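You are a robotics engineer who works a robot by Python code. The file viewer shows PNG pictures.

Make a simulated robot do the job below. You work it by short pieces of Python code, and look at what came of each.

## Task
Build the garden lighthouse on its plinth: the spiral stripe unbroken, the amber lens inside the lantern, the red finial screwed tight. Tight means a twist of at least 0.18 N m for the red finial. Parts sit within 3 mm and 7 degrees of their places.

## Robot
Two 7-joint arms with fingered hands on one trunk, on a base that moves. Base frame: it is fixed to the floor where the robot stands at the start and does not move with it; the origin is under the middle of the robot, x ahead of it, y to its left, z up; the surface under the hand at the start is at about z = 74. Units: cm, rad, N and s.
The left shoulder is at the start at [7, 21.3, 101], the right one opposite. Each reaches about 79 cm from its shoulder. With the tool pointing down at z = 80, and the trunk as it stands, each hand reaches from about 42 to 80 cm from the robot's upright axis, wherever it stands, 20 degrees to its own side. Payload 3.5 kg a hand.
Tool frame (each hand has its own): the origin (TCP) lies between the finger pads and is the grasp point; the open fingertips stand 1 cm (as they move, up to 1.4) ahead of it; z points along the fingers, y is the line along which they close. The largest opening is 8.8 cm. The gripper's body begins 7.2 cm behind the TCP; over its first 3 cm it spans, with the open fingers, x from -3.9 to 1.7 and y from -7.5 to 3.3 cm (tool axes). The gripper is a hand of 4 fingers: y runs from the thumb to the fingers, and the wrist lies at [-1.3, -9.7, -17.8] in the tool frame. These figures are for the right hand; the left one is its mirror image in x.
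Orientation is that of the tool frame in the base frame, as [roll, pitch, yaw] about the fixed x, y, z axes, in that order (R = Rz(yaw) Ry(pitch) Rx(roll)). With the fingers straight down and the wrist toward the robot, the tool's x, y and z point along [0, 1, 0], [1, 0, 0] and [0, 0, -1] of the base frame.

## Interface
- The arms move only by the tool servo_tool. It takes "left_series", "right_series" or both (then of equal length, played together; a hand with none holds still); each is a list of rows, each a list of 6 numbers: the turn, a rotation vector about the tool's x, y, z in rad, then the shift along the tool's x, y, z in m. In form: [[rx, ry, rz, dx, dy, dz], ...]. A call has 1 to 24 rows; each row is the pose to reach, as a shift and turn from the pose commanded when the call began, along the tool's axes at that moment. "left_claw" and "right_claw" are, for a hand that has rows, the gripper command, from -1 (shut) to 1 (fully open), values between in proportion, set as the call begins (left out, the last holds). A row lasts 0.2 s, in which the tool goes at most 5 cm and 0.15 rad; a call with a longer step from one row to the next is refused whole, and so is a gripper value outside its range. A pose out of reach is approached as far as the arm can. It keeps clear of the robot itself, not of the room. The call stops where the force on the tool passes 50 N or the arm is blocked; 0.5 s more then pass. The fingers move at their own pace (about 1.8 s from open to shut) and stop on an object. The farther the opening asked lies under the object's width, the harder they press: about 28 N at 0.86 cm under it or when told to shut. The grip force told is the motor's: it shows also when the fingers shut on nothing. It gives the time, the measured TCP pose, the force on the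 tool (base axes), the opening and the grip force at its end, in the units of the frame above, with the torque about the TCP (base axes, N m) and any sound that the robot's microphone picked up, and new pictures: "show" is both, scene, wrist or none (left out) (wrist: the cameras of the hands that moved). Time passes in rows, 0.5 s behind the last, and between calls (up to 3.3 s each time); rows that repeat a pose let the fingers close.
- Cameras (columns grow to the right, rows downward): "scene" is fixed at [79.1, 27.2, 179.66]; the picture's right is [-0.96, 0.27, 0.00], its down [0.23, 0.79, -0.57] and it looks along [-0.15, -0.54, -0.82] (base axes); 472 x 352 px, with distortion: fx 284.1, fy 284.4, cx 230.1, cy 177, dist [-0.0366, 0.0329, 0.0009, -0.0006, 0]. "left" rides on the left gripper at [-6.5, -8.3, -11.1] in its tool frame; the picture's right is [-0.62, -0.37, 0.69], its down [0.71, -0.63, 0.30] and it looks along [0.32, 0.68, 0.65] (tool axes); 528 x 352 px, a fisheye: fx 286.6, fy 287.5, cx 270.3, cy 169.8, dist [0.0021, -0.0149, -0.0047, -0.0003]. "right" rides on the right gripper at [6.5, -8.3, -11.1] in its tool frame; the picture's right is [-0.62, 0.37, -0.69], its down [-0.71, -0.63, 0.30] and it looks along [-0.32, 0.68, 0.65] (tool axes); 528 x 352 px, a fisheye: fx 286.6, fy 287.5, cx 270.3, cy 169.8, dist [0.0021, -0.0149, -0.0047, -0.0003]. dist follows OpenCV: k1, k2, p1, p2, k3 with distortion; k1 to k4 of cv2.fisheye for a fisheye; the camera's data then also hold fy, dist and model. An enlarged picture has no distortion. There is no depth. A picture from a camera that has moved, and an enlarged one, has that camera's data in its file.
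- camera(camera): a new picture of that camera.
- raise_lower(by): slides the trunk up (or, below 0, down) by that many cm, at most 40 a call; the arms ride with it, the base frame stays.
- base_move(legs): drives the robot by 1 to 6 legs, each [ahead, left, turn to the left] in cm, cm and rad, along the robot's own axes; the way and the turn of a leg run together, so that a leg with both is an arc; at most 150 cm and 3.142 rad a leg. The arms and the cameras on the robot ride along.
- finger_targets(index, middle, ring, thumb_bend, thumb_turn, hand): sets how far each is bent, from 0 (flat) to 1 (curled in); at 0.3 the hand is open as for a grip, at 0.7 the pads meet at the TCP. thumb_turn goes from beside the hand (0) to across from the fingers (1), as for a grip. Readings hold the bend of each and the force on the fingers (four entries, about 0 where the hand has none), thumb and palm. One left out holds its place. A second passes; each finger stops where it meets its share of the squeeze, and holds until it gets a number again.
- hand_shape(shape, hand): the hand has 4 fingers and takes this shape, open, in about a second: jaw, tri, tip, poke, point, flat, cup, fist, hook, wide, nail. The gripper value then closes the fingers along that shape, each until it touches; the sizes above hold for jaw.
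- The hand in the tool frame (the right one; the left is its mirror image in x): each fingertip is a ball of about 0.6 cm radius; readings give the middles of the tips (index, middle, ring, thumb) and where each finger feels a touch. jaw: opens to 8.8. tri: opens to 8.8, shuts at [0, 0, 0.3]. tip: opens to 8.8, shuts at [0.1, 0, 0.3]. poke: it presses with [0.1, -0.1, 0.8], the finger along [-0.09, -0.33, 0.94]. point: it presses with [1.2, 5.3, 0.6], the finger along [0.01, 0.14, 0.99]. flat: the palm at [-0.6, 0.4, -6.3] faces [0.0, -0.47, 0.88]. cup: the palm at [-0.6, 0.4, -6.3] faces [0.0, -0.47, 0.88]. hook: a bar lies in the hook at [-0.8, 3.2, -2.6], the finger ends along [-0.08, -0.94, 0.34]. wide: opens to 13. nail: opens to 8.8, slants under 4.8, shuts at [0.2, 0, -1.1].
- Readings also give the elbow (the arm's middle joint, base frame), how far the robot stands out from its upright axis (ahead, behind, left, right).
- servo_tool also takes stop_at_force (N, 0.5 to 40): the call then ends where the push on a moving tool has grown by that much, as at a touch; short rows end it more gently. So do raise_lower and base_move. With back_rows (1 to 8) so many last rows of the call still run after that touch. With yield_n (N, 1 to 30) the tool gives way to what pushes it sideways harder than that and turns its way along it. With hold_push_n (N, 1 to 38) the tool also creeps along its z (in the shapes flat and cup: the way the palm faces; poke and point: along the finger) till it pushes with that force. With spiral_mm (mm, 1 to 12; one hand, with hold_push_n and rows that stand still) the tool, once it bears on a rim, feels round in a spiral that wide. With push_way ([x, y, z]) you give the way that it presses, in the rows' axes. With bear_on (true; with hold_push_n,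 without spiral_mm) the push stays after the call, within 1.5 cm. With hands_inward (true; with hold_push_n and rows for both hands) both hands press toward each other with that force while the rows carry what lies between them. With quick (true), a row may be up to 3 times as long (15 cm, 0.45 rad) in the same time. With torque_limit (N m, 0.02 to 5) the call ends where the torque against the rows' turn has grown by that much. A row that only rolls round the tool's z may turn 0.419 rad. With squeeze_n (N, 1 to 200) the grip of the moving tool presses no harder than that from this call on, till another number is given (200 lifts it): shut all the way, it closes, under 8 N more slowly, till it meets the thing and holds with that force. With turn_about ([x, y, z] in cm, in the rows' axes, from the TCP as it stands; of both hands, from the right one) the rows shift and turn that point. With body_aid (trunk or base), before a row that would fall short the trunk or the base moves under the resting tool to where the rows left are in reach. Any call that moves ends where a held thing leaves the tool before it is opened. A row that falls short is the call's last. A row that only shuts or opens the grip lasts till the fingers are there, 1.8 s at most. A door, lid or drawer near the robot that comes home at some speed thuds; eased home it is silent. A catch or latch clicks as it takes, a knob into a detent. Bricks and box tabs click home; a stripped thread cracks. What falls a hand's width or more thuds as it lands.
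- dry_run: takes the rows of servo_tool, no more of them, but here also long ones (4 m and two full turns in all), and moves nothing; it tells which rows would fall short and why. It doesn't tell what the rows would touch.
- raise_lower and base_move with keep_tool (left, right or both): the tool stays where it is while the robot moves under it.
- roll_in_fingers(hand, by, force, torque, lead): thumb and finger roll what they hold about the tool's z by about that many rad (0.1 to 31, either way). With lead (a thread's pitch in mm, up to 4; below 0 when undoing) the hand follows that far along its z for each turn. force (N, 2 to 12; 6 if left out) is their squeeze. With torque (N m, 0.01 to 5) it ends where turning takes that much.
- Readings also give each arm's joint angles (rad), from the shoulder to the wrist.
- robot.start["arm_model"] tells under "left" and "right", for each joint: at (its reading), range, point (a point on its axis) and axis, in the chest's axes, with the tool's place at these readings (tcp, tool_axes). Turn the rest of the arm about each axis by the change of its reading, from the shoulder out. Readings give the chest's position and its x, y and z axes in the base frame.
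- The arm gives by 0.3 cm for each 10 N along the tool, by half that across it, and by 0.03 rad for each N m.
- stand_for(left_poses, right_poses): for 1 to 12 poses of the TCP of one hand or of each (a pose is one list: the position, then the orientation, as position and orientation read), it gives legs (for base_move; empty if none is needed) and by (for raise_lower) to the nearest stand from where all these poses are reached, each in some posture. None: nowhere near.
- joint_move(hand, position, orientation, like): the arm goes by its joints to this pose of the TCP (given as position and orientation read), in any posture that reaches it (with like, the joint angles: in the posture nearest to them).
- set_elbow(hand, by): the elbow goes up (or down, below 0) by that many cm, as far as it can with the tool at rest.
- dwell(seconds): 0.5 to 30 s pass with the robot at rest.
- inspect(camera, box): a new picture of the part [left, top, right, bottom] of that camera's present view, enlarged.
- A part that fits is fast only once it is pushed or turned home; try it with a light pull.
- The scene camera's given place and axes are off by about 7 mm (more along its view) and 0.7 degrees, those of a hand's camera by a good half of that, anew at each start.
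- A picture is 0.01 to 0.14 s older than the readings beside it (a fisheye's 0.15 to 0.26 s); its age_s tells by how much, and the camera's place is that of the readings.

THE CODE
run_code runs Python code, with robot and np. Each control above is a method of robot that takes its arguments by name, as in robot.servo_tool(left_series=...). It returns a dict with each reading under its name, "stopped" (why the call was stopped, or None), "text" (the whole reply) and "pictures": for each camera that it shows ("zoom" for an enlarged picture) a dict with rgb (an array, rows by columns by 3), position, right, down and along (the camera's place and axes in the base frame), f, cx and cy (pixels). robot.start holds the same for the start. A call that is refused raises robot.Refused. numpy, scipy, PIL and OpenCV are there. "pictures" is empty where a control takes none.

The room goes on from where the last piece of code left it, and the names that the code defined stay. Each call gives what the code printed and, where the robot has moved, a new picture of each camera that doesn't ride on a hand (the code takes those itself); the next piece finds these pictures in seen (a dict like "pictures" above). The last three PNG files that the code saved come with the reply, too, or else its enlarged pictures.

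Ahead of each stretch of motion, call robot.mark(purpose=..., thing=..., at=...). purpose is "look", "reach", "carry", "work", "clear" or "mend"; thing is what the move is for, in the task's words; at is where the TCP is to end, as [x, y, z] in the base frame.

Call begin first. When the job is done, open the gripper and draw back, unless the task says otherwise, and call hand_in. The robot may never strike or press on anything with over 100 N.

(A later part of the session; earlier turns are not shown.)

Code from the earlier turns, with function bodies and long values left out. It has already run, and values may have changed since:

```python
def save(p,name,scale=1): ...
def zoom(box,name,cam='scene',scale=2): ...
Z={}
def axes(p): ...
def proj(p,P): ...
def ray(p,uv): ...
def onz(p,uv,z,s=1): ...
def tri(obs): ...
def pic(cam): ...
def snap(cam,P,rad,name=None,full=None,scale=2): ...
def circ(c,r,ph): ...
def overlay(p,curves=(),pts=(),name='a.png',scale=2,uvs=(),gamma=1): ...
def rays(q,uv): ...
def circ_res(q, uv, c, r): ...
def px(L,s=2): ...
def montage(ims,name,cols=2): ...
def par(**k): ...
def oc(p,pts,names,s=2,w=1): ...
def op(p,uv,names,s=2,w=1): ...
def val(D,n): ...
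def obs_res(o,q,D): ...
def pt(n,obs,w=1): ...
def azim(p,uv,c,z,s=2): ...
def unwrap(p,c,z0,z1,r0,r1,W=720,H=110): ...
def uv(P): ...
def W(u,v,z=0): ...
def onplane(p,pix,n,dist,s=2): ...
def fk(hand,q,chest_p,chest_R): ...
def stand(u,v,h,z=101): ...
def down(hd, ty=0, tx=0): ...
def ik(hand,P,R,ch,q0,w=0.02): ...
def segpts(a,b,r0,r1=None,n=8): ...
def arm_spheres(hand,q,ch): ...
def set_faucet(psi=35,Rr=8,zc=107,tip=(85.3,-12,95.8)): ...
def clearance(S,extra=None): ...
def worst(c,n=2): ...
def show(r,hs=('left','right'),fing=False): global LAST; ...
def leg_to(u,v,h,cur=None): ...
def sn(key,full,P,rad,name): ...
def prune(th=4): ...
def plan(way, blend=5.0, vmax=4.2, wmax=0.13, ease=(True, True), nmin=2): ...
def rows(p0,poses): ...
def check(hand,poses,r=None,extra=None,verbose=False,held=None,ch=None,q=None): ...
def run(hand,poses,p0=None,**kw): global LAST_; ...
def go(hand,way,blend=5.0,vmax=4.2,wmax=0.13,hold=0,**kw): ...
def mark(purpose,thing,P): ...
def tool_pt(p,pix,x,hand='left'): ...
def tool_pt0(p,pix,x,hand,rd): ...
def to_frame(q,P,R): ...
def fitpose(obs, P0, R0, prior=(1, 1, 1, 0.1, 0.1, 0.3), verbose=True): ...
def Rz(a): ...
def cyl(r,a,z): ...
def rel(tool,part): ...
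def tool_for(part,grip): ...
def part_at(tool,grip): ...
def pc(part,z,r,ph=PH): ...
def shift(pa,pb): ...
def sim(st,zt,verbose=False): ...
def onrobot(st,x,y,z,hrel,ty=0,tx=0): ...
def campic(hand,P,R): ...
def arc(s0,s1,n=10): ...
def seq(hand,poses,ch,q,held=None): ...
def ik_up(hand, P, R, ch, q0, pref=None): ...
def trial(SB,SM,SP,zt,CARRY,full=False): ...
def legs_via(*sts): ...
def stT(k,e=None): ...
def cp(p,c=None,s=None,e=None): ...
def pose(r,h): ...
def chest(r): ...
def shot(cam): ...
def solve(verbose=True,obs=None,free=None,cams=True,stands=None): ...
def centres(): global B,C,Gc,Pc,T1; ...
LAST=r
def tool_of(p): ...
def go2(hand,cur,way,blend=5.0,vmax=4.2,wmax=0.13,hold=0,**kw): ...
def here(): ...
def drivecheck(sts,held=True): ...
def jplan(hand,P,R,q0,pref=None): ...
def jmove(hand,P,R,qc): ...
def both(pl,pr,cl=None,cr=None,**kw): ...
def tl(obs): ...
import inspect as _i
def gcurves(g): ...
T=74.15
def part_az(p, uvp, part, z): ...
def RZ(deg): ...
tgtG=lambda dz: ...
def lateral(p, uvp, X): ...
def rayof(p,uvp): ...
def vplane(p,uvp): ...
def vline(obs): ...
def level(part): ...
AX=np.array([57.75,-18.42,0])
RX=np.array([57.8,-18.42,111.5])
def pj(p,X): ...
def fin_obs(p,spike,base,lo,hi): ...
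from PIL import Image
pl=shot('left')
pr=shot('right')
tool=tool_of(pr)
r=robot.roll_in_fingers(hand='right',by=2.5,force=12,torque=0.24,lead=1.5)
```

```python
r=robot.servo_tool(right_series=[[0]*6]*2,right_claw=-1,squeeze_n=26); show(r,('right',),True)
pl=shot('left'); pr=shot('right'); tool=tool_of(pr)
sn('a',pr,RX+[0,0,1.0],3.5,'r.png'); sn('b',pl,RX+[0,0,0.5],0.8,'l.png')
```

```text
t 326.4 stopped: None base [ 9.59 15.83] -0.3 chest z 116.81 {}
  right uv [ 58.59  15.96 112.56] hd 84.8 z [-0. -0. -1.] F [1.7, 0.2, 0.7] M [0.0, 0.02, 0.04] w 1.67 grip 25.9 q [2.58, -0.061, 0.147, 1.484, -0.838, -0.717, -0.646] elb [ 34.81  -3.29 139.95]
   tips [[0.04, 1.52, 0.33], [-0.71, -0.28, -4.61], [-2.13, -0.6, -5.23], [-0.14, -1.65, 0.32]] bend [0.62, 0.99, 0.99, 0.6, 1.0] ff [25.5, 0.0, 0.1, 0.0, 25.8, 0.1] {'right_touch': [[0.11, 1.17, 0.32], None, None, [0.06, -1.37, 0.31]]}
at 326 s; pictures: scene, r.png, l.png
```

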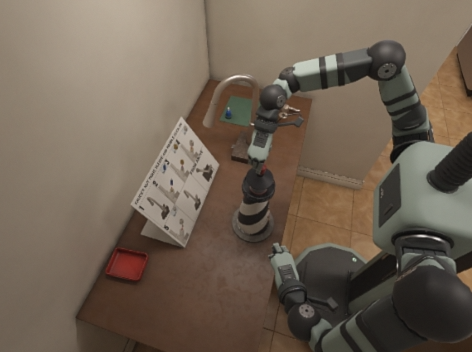

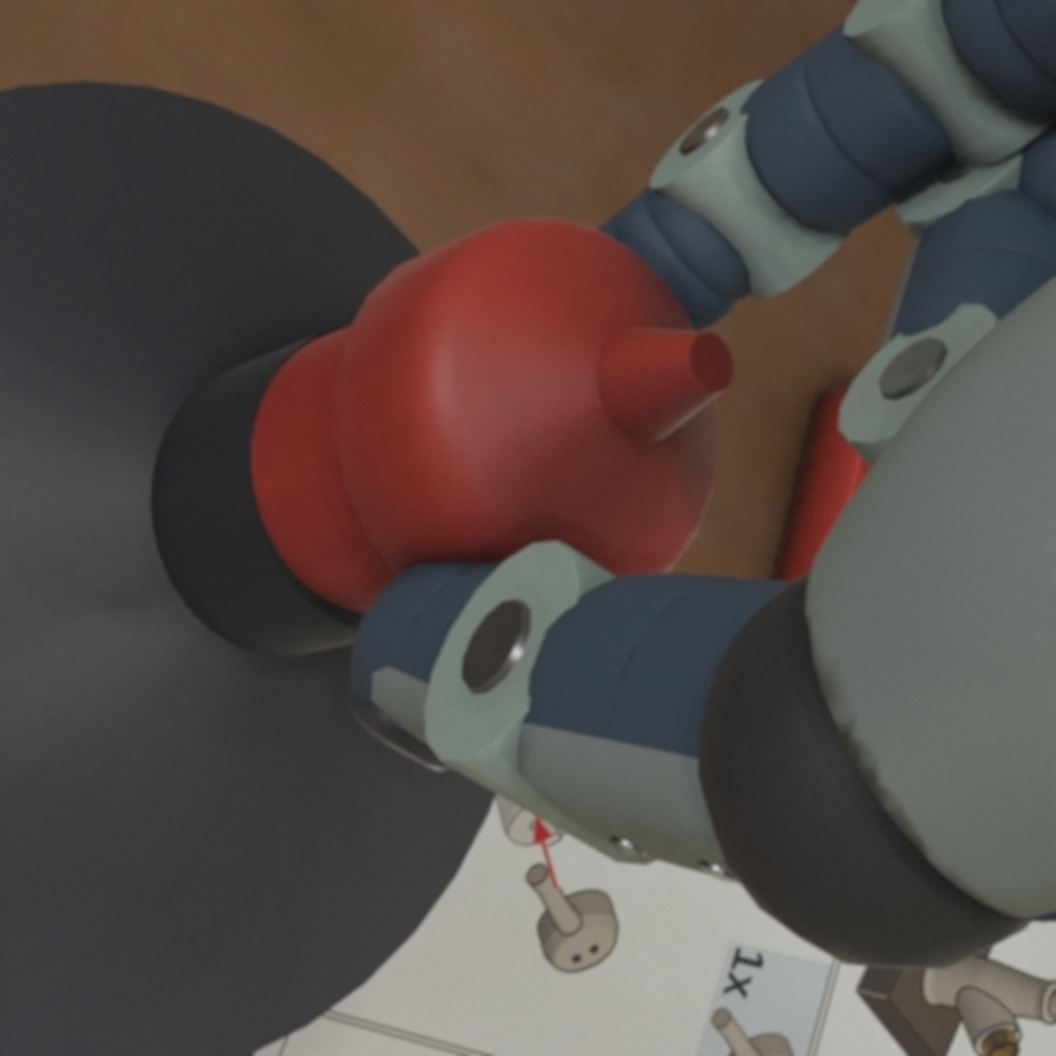

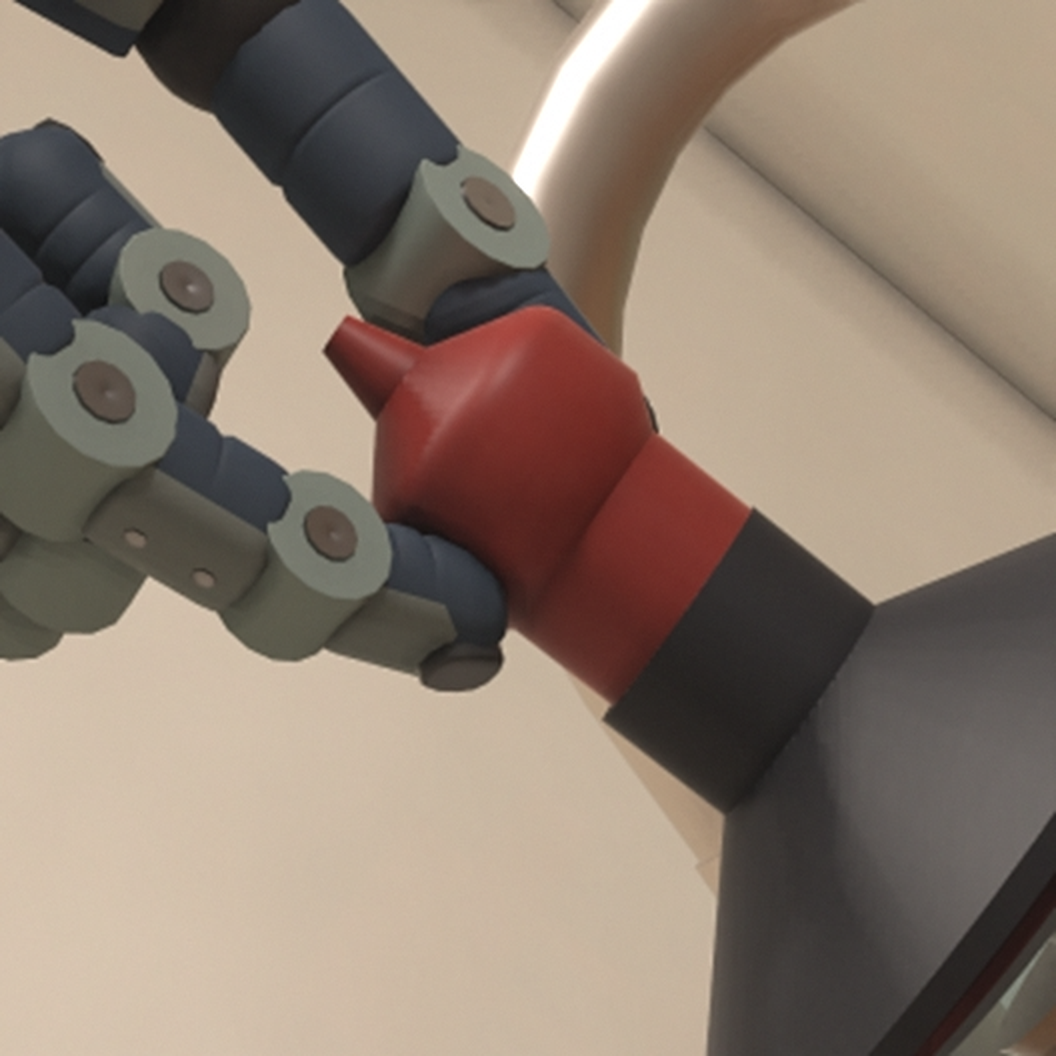

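```python
print(r.get('right_mean force'))
sn('t_hi4',pl,AX+[0,0,96],8,'l2.png'); sn('t_lo4',pl,AX+[0,0,82],10,'l3.png')
def ana(a,b,name):
    A=Z[a]['rgb'].astype(float); B=Z[b]['rgb'].astype(float)
    M=np.stack([A.mean(2),B.mean(2),B.mean(2)],2); M=255*(M/255)**0.6
    Image.fromarray(M.astype(np.uint8)).resize((1056,1056),Image.LANCZOS).save(name)
ana('t_hi3','t_hi4','d1.png'); ana('t_lo3','t_lo4','d2.png')
sn('rt',pr,AX+[0,0,100],8,'r.png')
```

```text
[0.17, -0.83, 0.51]
at 326 s; pictures: d1.png, d2.png, r.png
```

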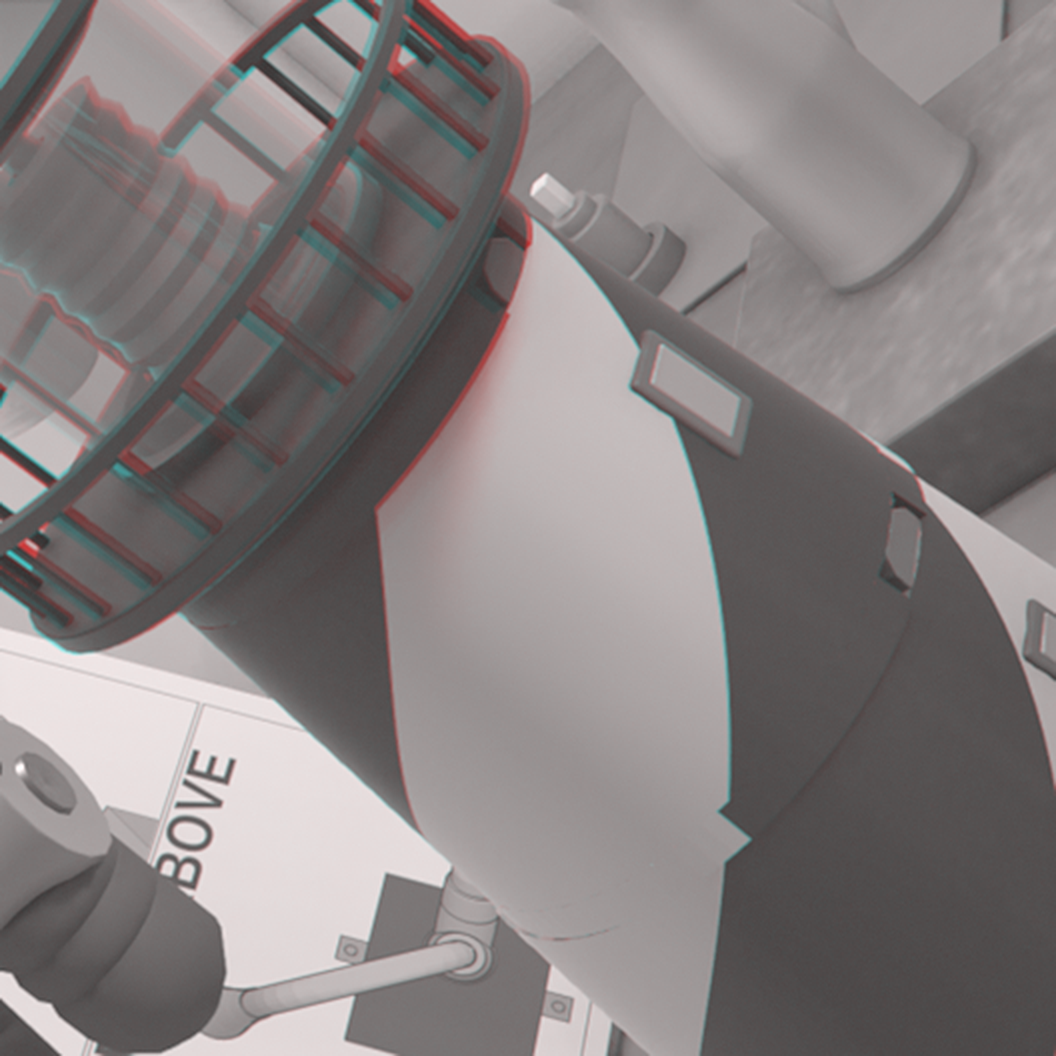

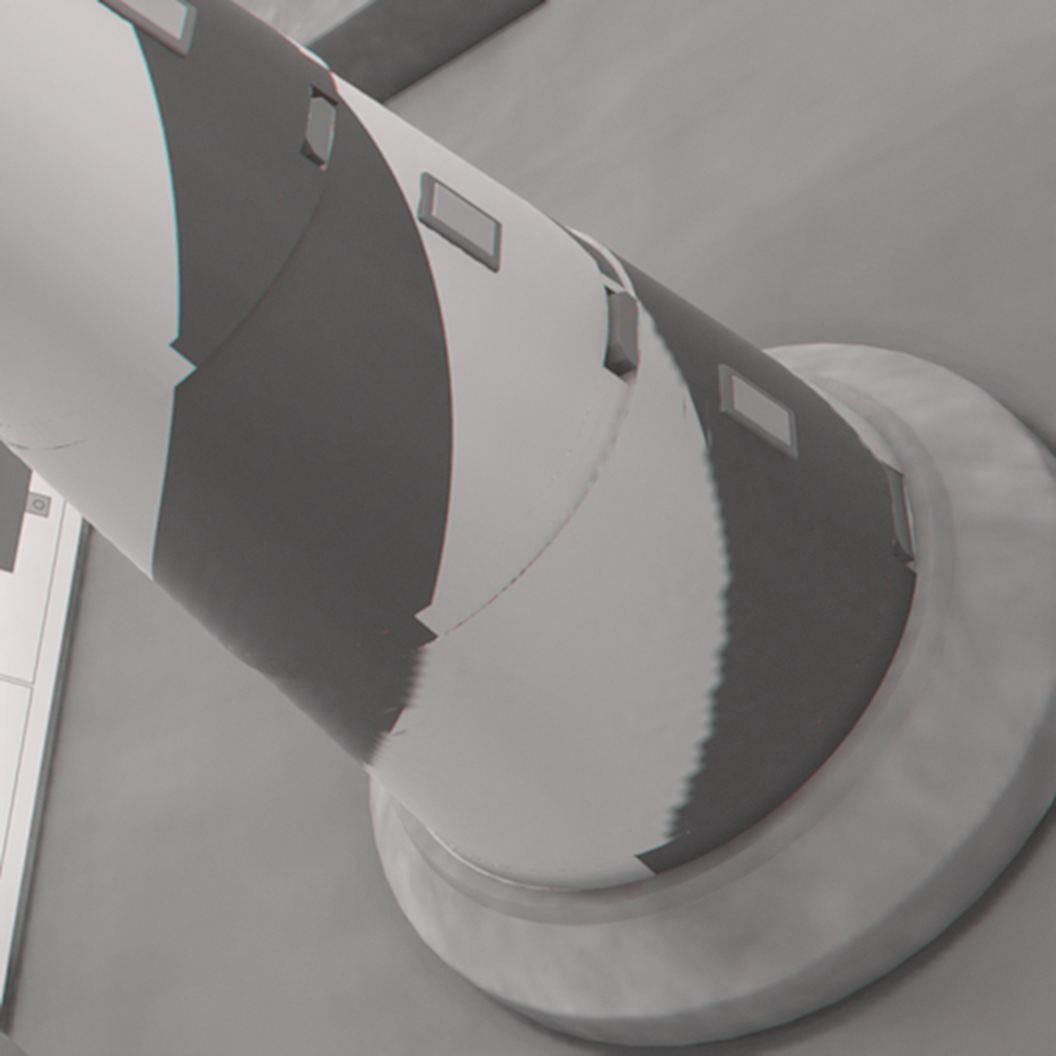

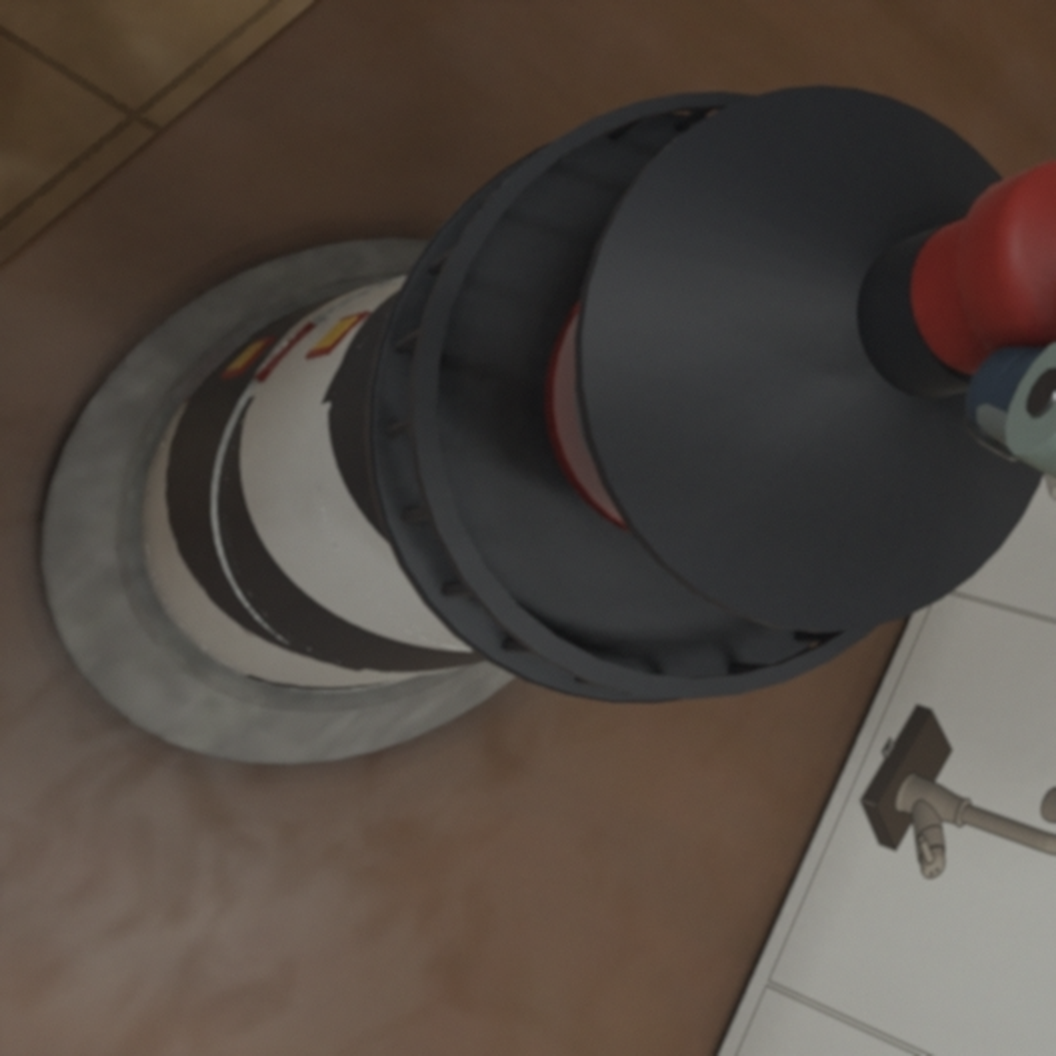

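```python
mark('work','red finial',tool[0])
n=22
rel_xy=tool[1].T@np.array([0.02,-0.12,0])
rws=[[0,0,0.04*(i+1),rel_xy[0]/100*min(1,(i+1)/4),rel_xy[1]/100*min(1,(i+1)/4),0.0008*min(1,(i+1)/3)] for i in range(n)]
r=robot.servo_tool(right_series=rws,turn_about=[0.05,-0.1,0],torque_limit=0.23); show(r,('right',),True); print(r['text'][-500:])
```

```text
t 329.3 stopped: stopped in row 11 (right hand): the held thing left the tool; the commanded pose is now the measured one base [ 9.59 15.83] -0.3 chest z 116.81 {}
  right uv [ 58.69  15.8  112.44] hd 61.4 z [-0. -0. -1.] F [0.6, -0.2, 0.4] M [0.0, 0.0, -0.01] w 0.18 grip 0.0 q [2.744, -0.138, 0.131, 1.698, -0.637, -0.48, -0.424] elb [ 30.22  -1.21 142.76]
   tips [[0.05, 0.83, 0.4], [-0.82, -0.34, -4.03], [-2.05, -0.62, -4.72], [-0.11, -0.7, 0.22]] bend [0.67, 0.94, 0.95, 0.7, 1.0] ff [0.0, 0.0, 0.1, 0.1, 0.0, 0.0] {}
-0.637, -0.48, -0.424]
right_elbow: [24.82, -17.28, 142.76]
right joints allow a turn about the tool's z of: [1.047, -1.047]
trunk travel left (down, up): [-73.1, 10.9]
robot x, y, heading: [16.6, 8.19, -0.573]
stands out: [53.9, 26.5, 48.2, 27.1]
chest position: [16.81, 8.04, 116.81]
chest axes: [[0.8411, -0.5409, -0.0027], [0.5409, 0.8411, -0.0011], [0.0029, -0.0005, 1.0]]
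heard: thud, thud
stopped in row 11 (right hand): the held thing left the tool; the commanded pose is now the measured one
at 329 s; pictures: scene
```

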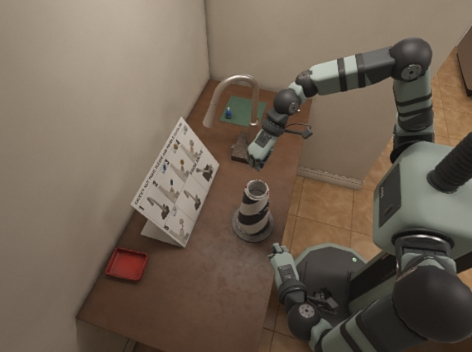

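```python
pl=shot('left'); pr=shot('right'); ps=shot('scene')
save(ps,'s.png',3); save(pl,'l.png',2); save(pr,'r.png',2)
```

```text
at 332 s; pictures: s.png, l.png, r.png
```

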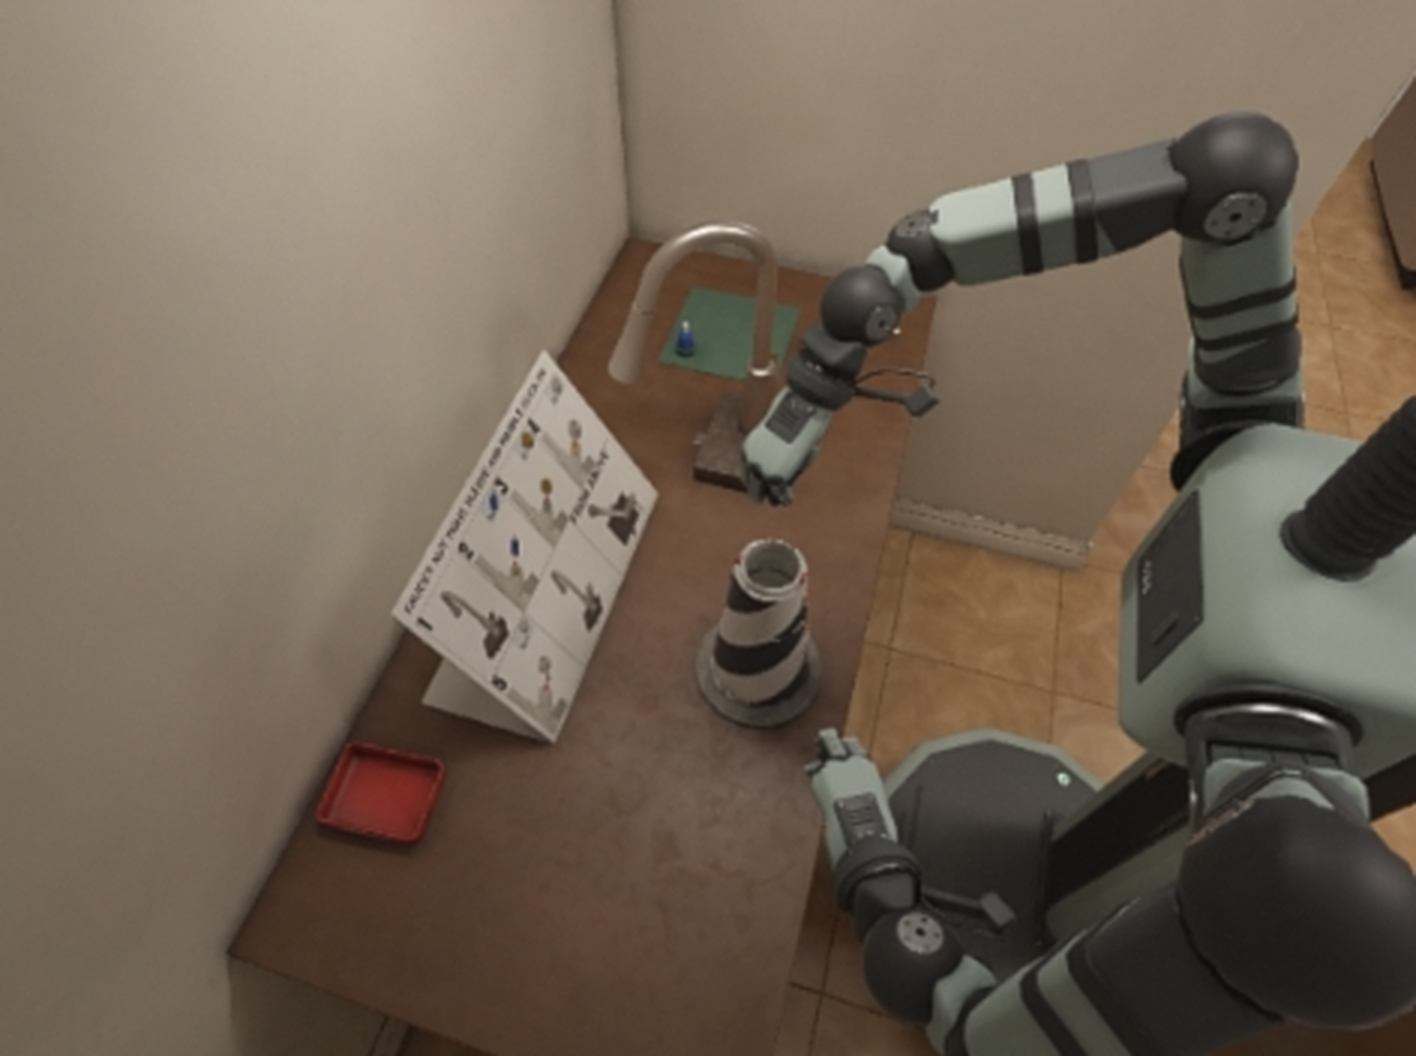

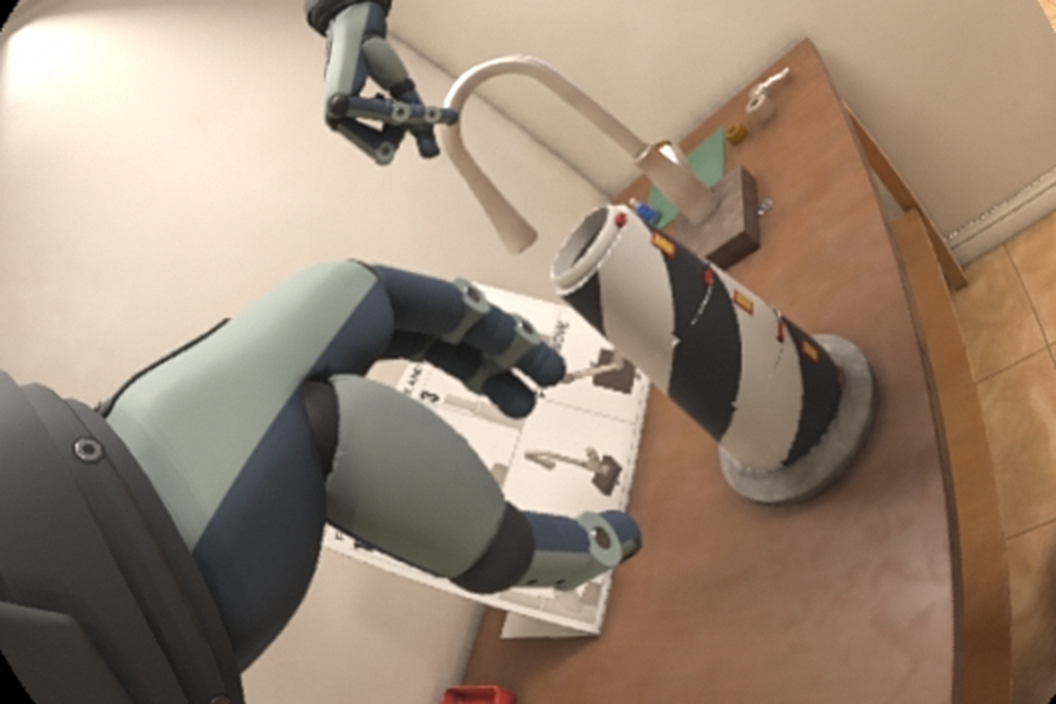

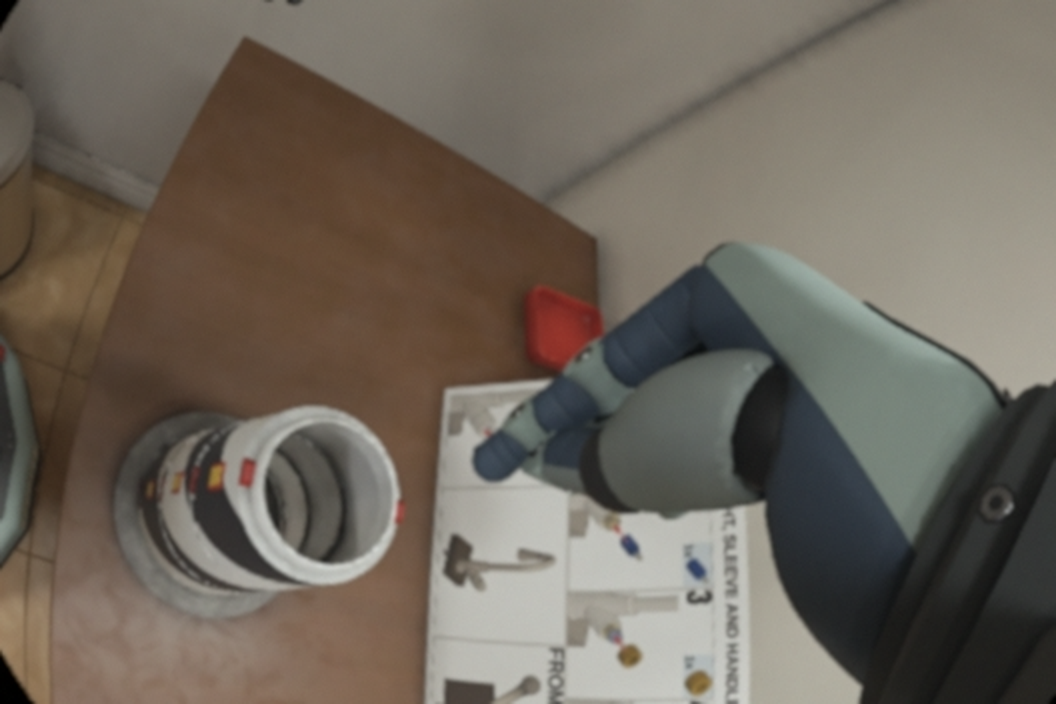

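```python
z=robot.inspect(camera='scene',box=[280,245,400,335]); Z['sb']=z['pictures']['zoom']
Image.fromarray((255*(Z['sb']['rgb']/255.)**0.6).astype(np.uint8)).resize((1180,880),Image.LANCZOS).save('s.png')
z=robot.inspect(camera='right',box=[0,130,90,220]); Z['rb']=z['pictures']['zoom']
Image.fromarray((255*(Z['rb']['rgb']/255.)**0.6).astype(np.uint8)).resize((880,880),Image.LANCZOS).save('r.png')
Image.fromarray((255*(seen['scene']['rgb'][240:352,270:420]/255.)**0.6).astype(np.uint8)).resize((1050,784),Image.LANCZOS).save('s0.png')
```

```text
at 335 s; pictures: s.png, r.png, s0.png
```

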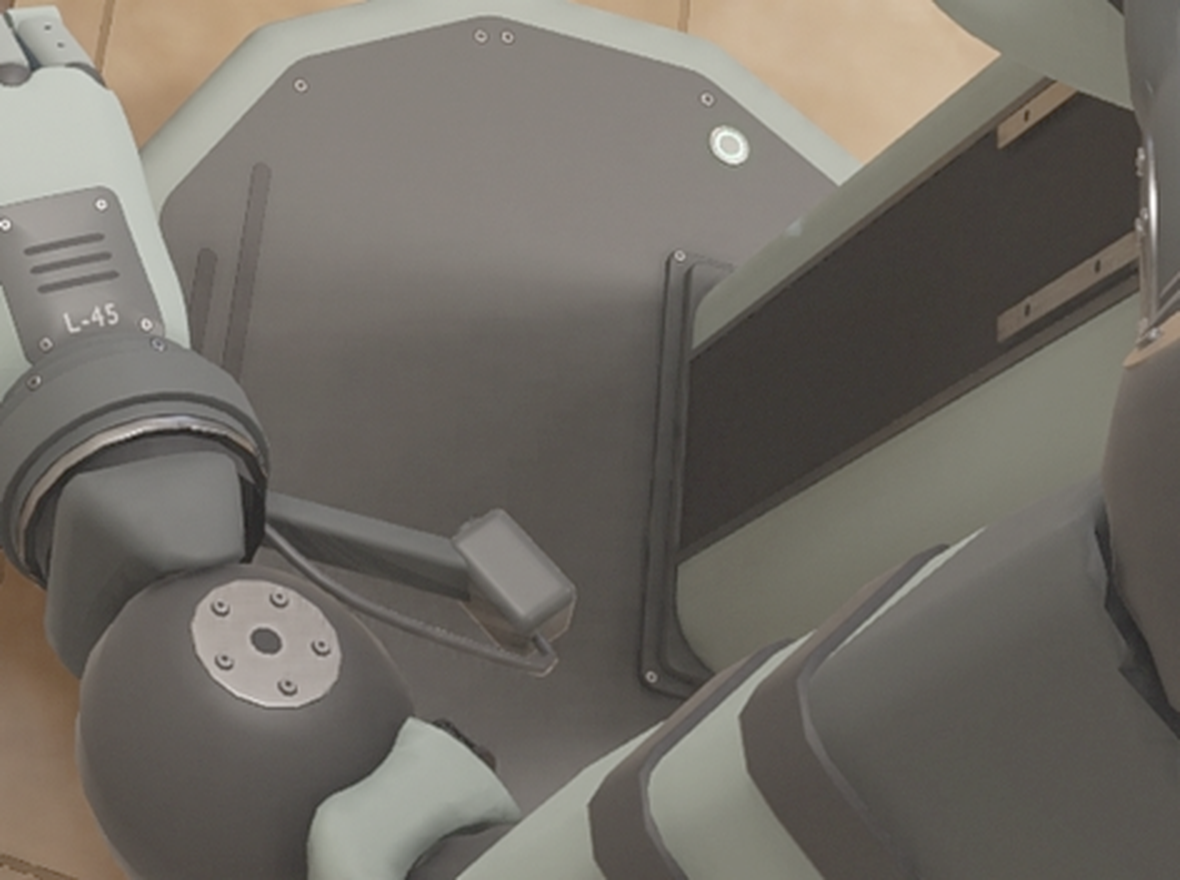

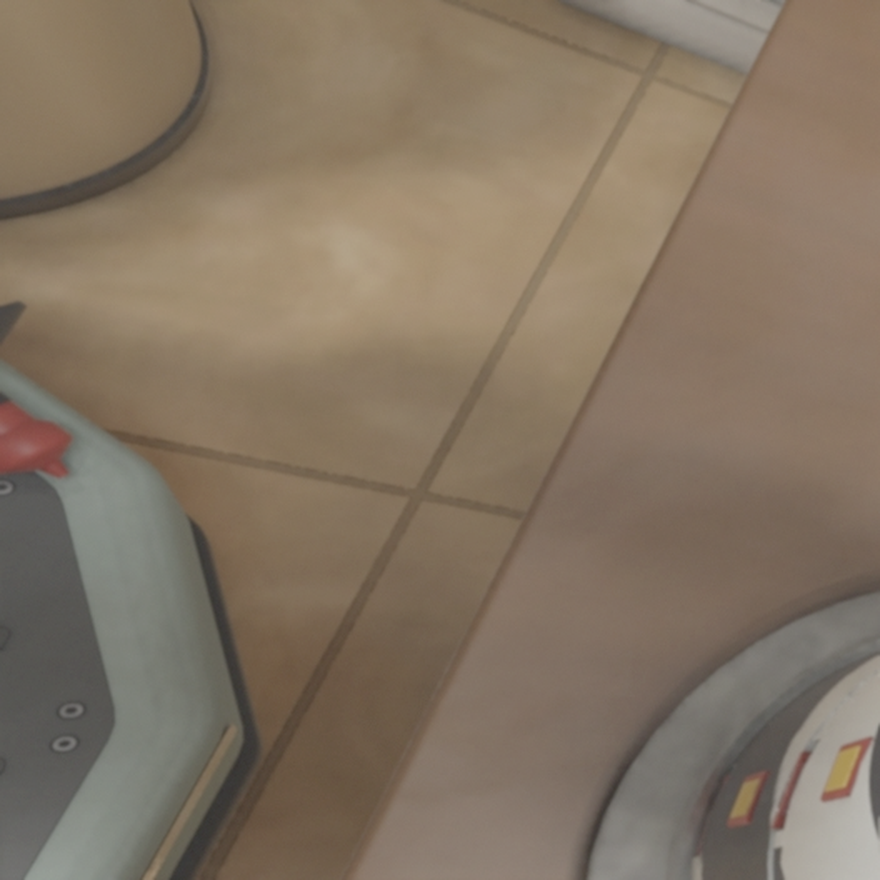

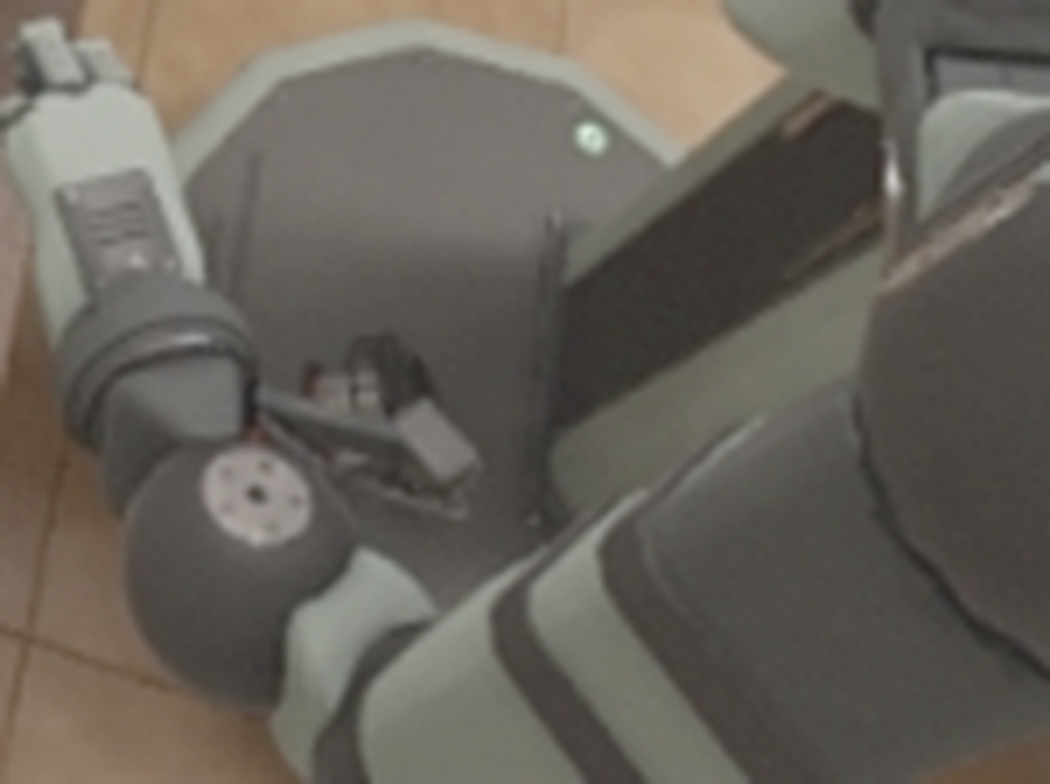

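```python
z=robot.inspect(camera='scene',box=[250,262,370,352]); Z['sb']=z['pictures']['zoom']; print(z['text'])
Image.fromarray((255*(Z['sb']['rgb']/255.)**0.6).astype(np.uint8)).resize((1180,880),Image.LANCZOS).save('s.png')
z=robot.inspect(camera='right',box=[0,130,90,220]); Z['rb']=z['pictures']['zoom']
Image.fromarray((255*(Z['rb']['rgb']/255.)**0.6).astype(np.uint8)).resize((880,880),Image.LANCZOS).save('r.png')
```

```text
3.85 times; it has an f, cx and cy of its own
at 338 s; pictures: s.png, r.png
```

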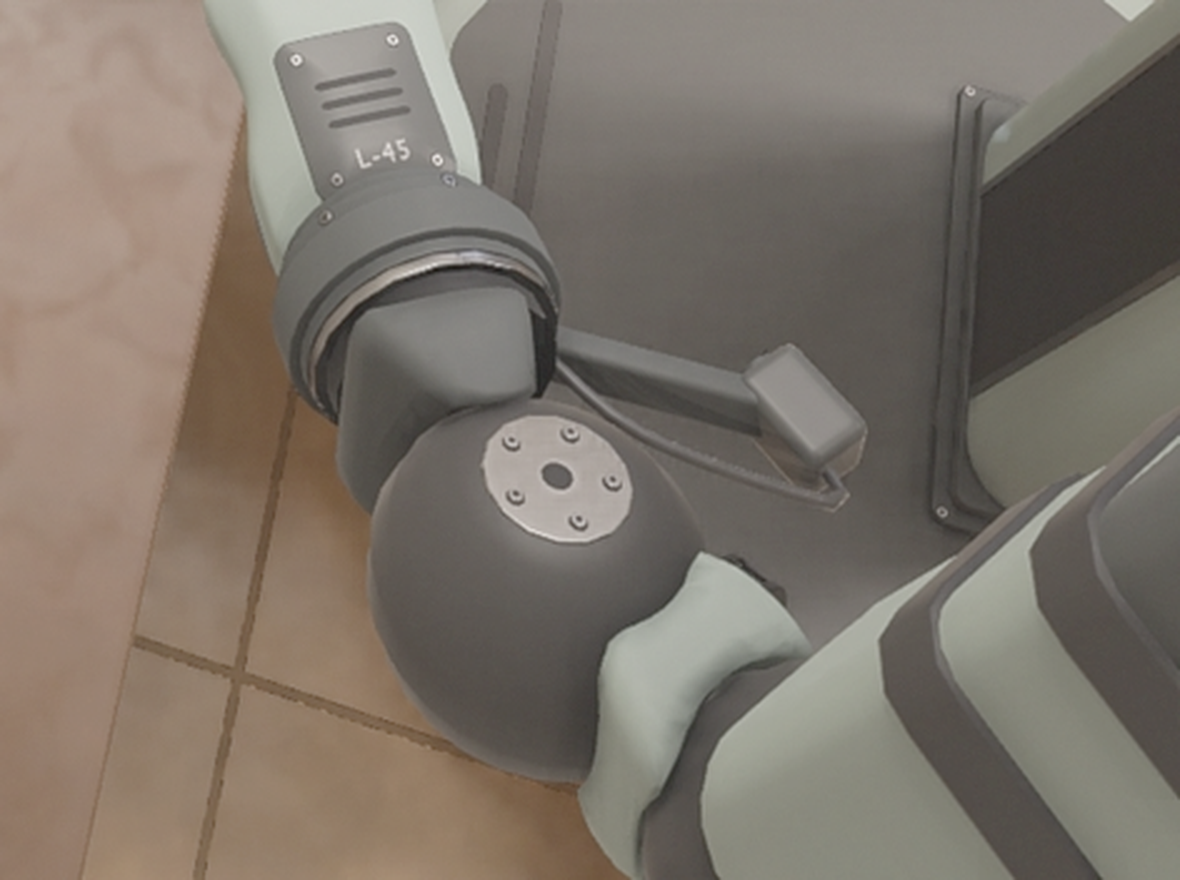

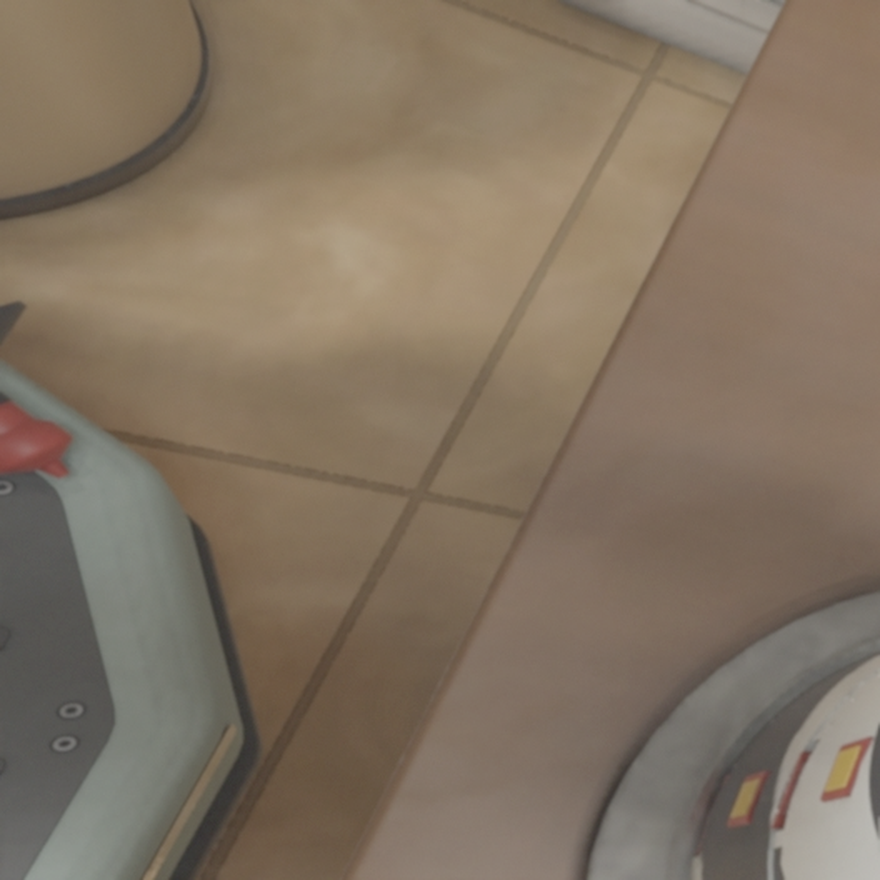

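```python
z=robot.inspect(camera='scene',box=[280,245,400,335]); Z['sb']=z['pictures']['zoom']
print(Z['sb']['rgb'].shape,Z['rb']['rgb'].shape,Z['sb'].keys(),Z['b'].keys())
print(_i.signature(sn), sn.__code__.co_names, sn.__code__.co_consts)
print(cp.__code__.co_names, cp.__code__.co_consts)
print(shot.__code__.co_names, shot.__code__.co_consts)
print(robot.start['arm_model']['left'])
print(LAST['chest position'],LAST['left_joint angles'])
```

```text
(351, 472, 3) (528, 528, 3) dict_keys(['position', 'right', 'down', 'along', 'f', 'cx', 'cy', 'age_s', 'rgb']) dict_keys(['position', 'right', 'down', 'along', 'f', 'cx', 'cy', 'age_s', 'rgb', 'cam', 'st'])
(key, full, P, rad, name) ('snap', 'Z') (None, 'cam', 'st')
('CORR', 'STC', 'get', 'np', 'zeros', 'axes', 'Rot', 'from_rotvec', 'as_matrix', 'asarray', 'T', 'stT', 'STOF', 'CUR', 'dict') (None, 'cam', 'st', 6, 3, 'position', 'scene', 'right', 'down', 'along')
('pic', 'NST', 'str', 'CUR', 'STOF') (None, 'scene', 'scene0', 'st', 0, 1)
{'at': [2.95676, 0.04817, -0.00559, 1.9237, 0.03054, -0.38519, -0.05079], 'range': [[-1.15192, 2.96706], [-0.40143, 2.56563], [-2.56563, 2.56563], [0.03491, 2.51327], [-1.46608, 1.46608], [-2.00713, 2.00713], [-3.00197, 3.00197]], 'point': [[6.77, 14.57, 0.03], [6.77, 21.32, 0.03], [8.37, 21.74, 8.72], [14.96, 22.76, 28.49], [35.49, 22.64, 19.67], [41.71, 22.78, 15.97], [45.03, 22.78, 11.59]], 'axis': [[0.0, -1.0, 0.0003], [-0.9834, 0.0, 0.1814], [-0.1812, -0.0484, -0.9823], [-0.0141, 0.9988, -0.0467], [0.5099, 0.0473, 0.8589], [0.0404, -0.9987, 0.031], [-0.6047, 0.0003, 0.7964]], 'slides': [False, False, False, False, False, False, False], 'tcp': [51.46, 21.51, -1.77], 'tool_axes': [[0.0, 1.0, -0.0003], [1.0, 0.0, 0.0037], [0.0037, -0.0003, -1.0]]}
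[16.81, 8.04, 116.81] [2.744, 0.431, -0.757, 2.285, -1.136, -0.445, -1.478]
at 340 s; pictures: 545_zoom.png
```

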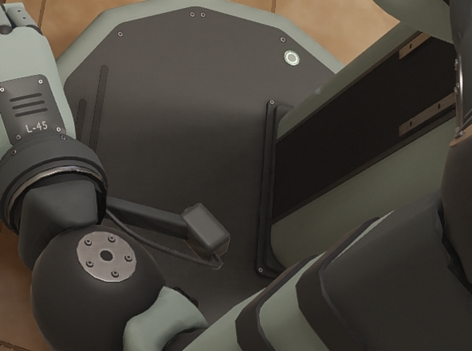

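```python
from scipy.optimize import least_squares
def insp(key,cam,box,name=None,gamma=0.7):
    full=shot(cam)
    z=robot.inspect(camera=cam,box=box)['pictures']['zoom']; z['cam']=full['cam']; z['st']=full['st']; Z[key]=z
    if name:
        h,w=z['rgb'].shape[:2]
        Image.fromarray((255*(z['rgb']/255.)**gamma).astype(np.uint8)).resize((2*w,2*h),Image.LANCZOS).save(name)
    return z
Z['sb']['cam']=ps['cam']; Z['sb']['st']=ps['st']; Z['rb']['cam']=pr['cam']; Z['rb']['st']=pr['st']
def RB_(x,y,z):  # robot frame -> my base frame
    h=np.radians(-0.3); return W(9.59+x*np.cos(h)-y*np.sin(h),15.83+x*np.sin(h)+y*np.cos(h),z)
def toR(P):
    a=uv(P); h=np.radians(0.3); d=a[:2]-[9.59,15.83]
    return np.array([d[0]*np.cos(h)-d[1]*np.sin(h),d[0]*np.sin(h)+d[1]*np.cos(h),a[2]])
us=np.array([494,37])*472/1180*2; ur=np.array([67.5,727])*528/880*2
f=lambda x:np.r_[pj(Z['sb'],RB_(0,-x[0],x[1]))-us,pj(Z['rb'],RB_(x[0],0,x[1]))-ur]
s=least_squares(f,[22,25]); print(s.x,s.fun)
for zb in (s.x[1],):
    for nm,p_,u_ in (('screw',Z['rb'],np.array([3,488])*1.2),('screw s',Z['sb'],np.array([301,85])*0.8),('col',Z['sb'],np.array([680,256])*0.8),('col',Z['sb'],np.array([651,677])*0.8),('edge',Z['rb'],np.array([240,735])*1.2)):
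        print(nm,toR(onz(cp(p_),u_,zb,2)))
    print('spike',toR(onz(cp(Z['rb']),np.array([62,473])*1.2,zb+3.3,2)),'bulge',toR(onz(cp(Z['rb']),np.array([35,445])*1.2,zb+3.5,2)),'roof rim',toR(onz(cp(Z['rb']),np.array([22,303])*1.2,zb+4.3,2)))
    print('gallery rim',toR(onz(cp(Z['sb']),np.array([465,738])*0.8,zb+5.4,2)))
```

```text
[23.06 21.2 ] [ 65.2   17.79  -5.92 162.48]
screw [14.28 16.88 21.2 ]
screw s [ 15.44 -16.65  21.2 ]
col [ -6.7  -13.03  21.2 ]
col [-6.72  9.91 21.2 ]
edge [26.25  6.57 21.2 ]
spike [16.41 17.41 24.5 ] bulge [15.17 18.46 24.7 ] roof rim [12.23 24.95 25.5 ]
gallery rim [ 3.68 16.93 26.6 ]
at 340 s; pictures: none, as the robot has not moved
```

```python
for u_ in [(870,620),(800,920),(925,330)]:
    print('edge',toR(onz(cp(ps),np.array(u_)/3,T,1)))
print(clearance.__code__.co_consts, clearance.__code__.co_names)
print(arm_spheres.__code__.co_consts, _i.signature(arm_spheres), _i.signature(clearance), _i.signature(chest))
ch=chest(LAST); print(ch)
q=np.array(LAST['left_joint angles'])
S=arm_spheres('left',q,ch) if len(_i.signature(arm_spheres).parameters)==3 else None
if S is not None:
    for s_ in S: print(s_)
for u_ in [(10,275),(35,170),(150,200)]:
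    print('floor',toR(onz(cp(pr),np.array(u_)/2,0,1)))
```

```text
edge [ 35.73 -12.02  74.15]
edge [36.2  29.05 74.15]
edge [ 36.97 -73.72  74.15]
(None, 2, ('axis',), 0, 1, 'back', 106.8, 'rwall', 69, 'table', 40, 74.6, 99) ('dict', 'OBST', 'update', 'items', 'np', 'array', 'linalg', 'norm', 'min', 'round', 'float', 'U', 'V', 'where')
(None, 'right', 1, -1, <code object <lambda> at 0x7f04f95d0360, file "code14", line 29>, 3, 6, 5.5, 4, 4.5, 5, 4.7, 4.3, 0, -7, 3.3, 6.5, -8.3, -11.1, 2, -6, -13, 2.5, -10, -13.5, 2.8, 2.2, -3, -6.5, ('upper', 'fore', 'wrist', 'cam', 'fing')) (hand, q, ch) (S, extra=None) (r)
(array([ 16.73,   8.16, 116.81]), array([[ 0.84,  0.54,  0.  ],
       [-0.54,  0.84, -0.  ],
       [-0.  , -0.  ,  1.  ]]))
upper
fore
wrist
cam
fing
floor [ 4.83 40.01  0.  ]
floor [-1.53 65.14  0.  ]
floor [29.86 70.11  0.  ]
at 340 s; pictures: none, as the robot has not moved
```

```python
pts=np.array([toR(onz(cp(Z['rb']),np.array(u_)*1.2,0,2)) for u_ in [(0,217),(60,205),(110,183),(160,152),(190,115),(208,60),(197,10)]]); print(pts)
s=least_squares(lambda x:np.hypot(pts[:,0]-x[0],pts[:,1]-x[1])-x[2],[-5,55,14]); print(s.x,s.fun)
insp('bin','right',[0,20,140,160],'r.png')
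```

```text
[[ 2.24 37.45  0.  ]
 [ 3.91 39.21  0.  ]
 [ 5.04 41.54  0.  ]
 [ 5.98 44.59  0.  ]
 [ 6.06 47.77  0.  ]
 [ 5.19 52.07  0.  ]
 [ 3.36 55.42  0.  ]]
[-7.78 47.   13.94] [-0.09  0.11  0.    0.03 -0.08 -0.01  0.03]
at 342 s; pictures: r.png
```

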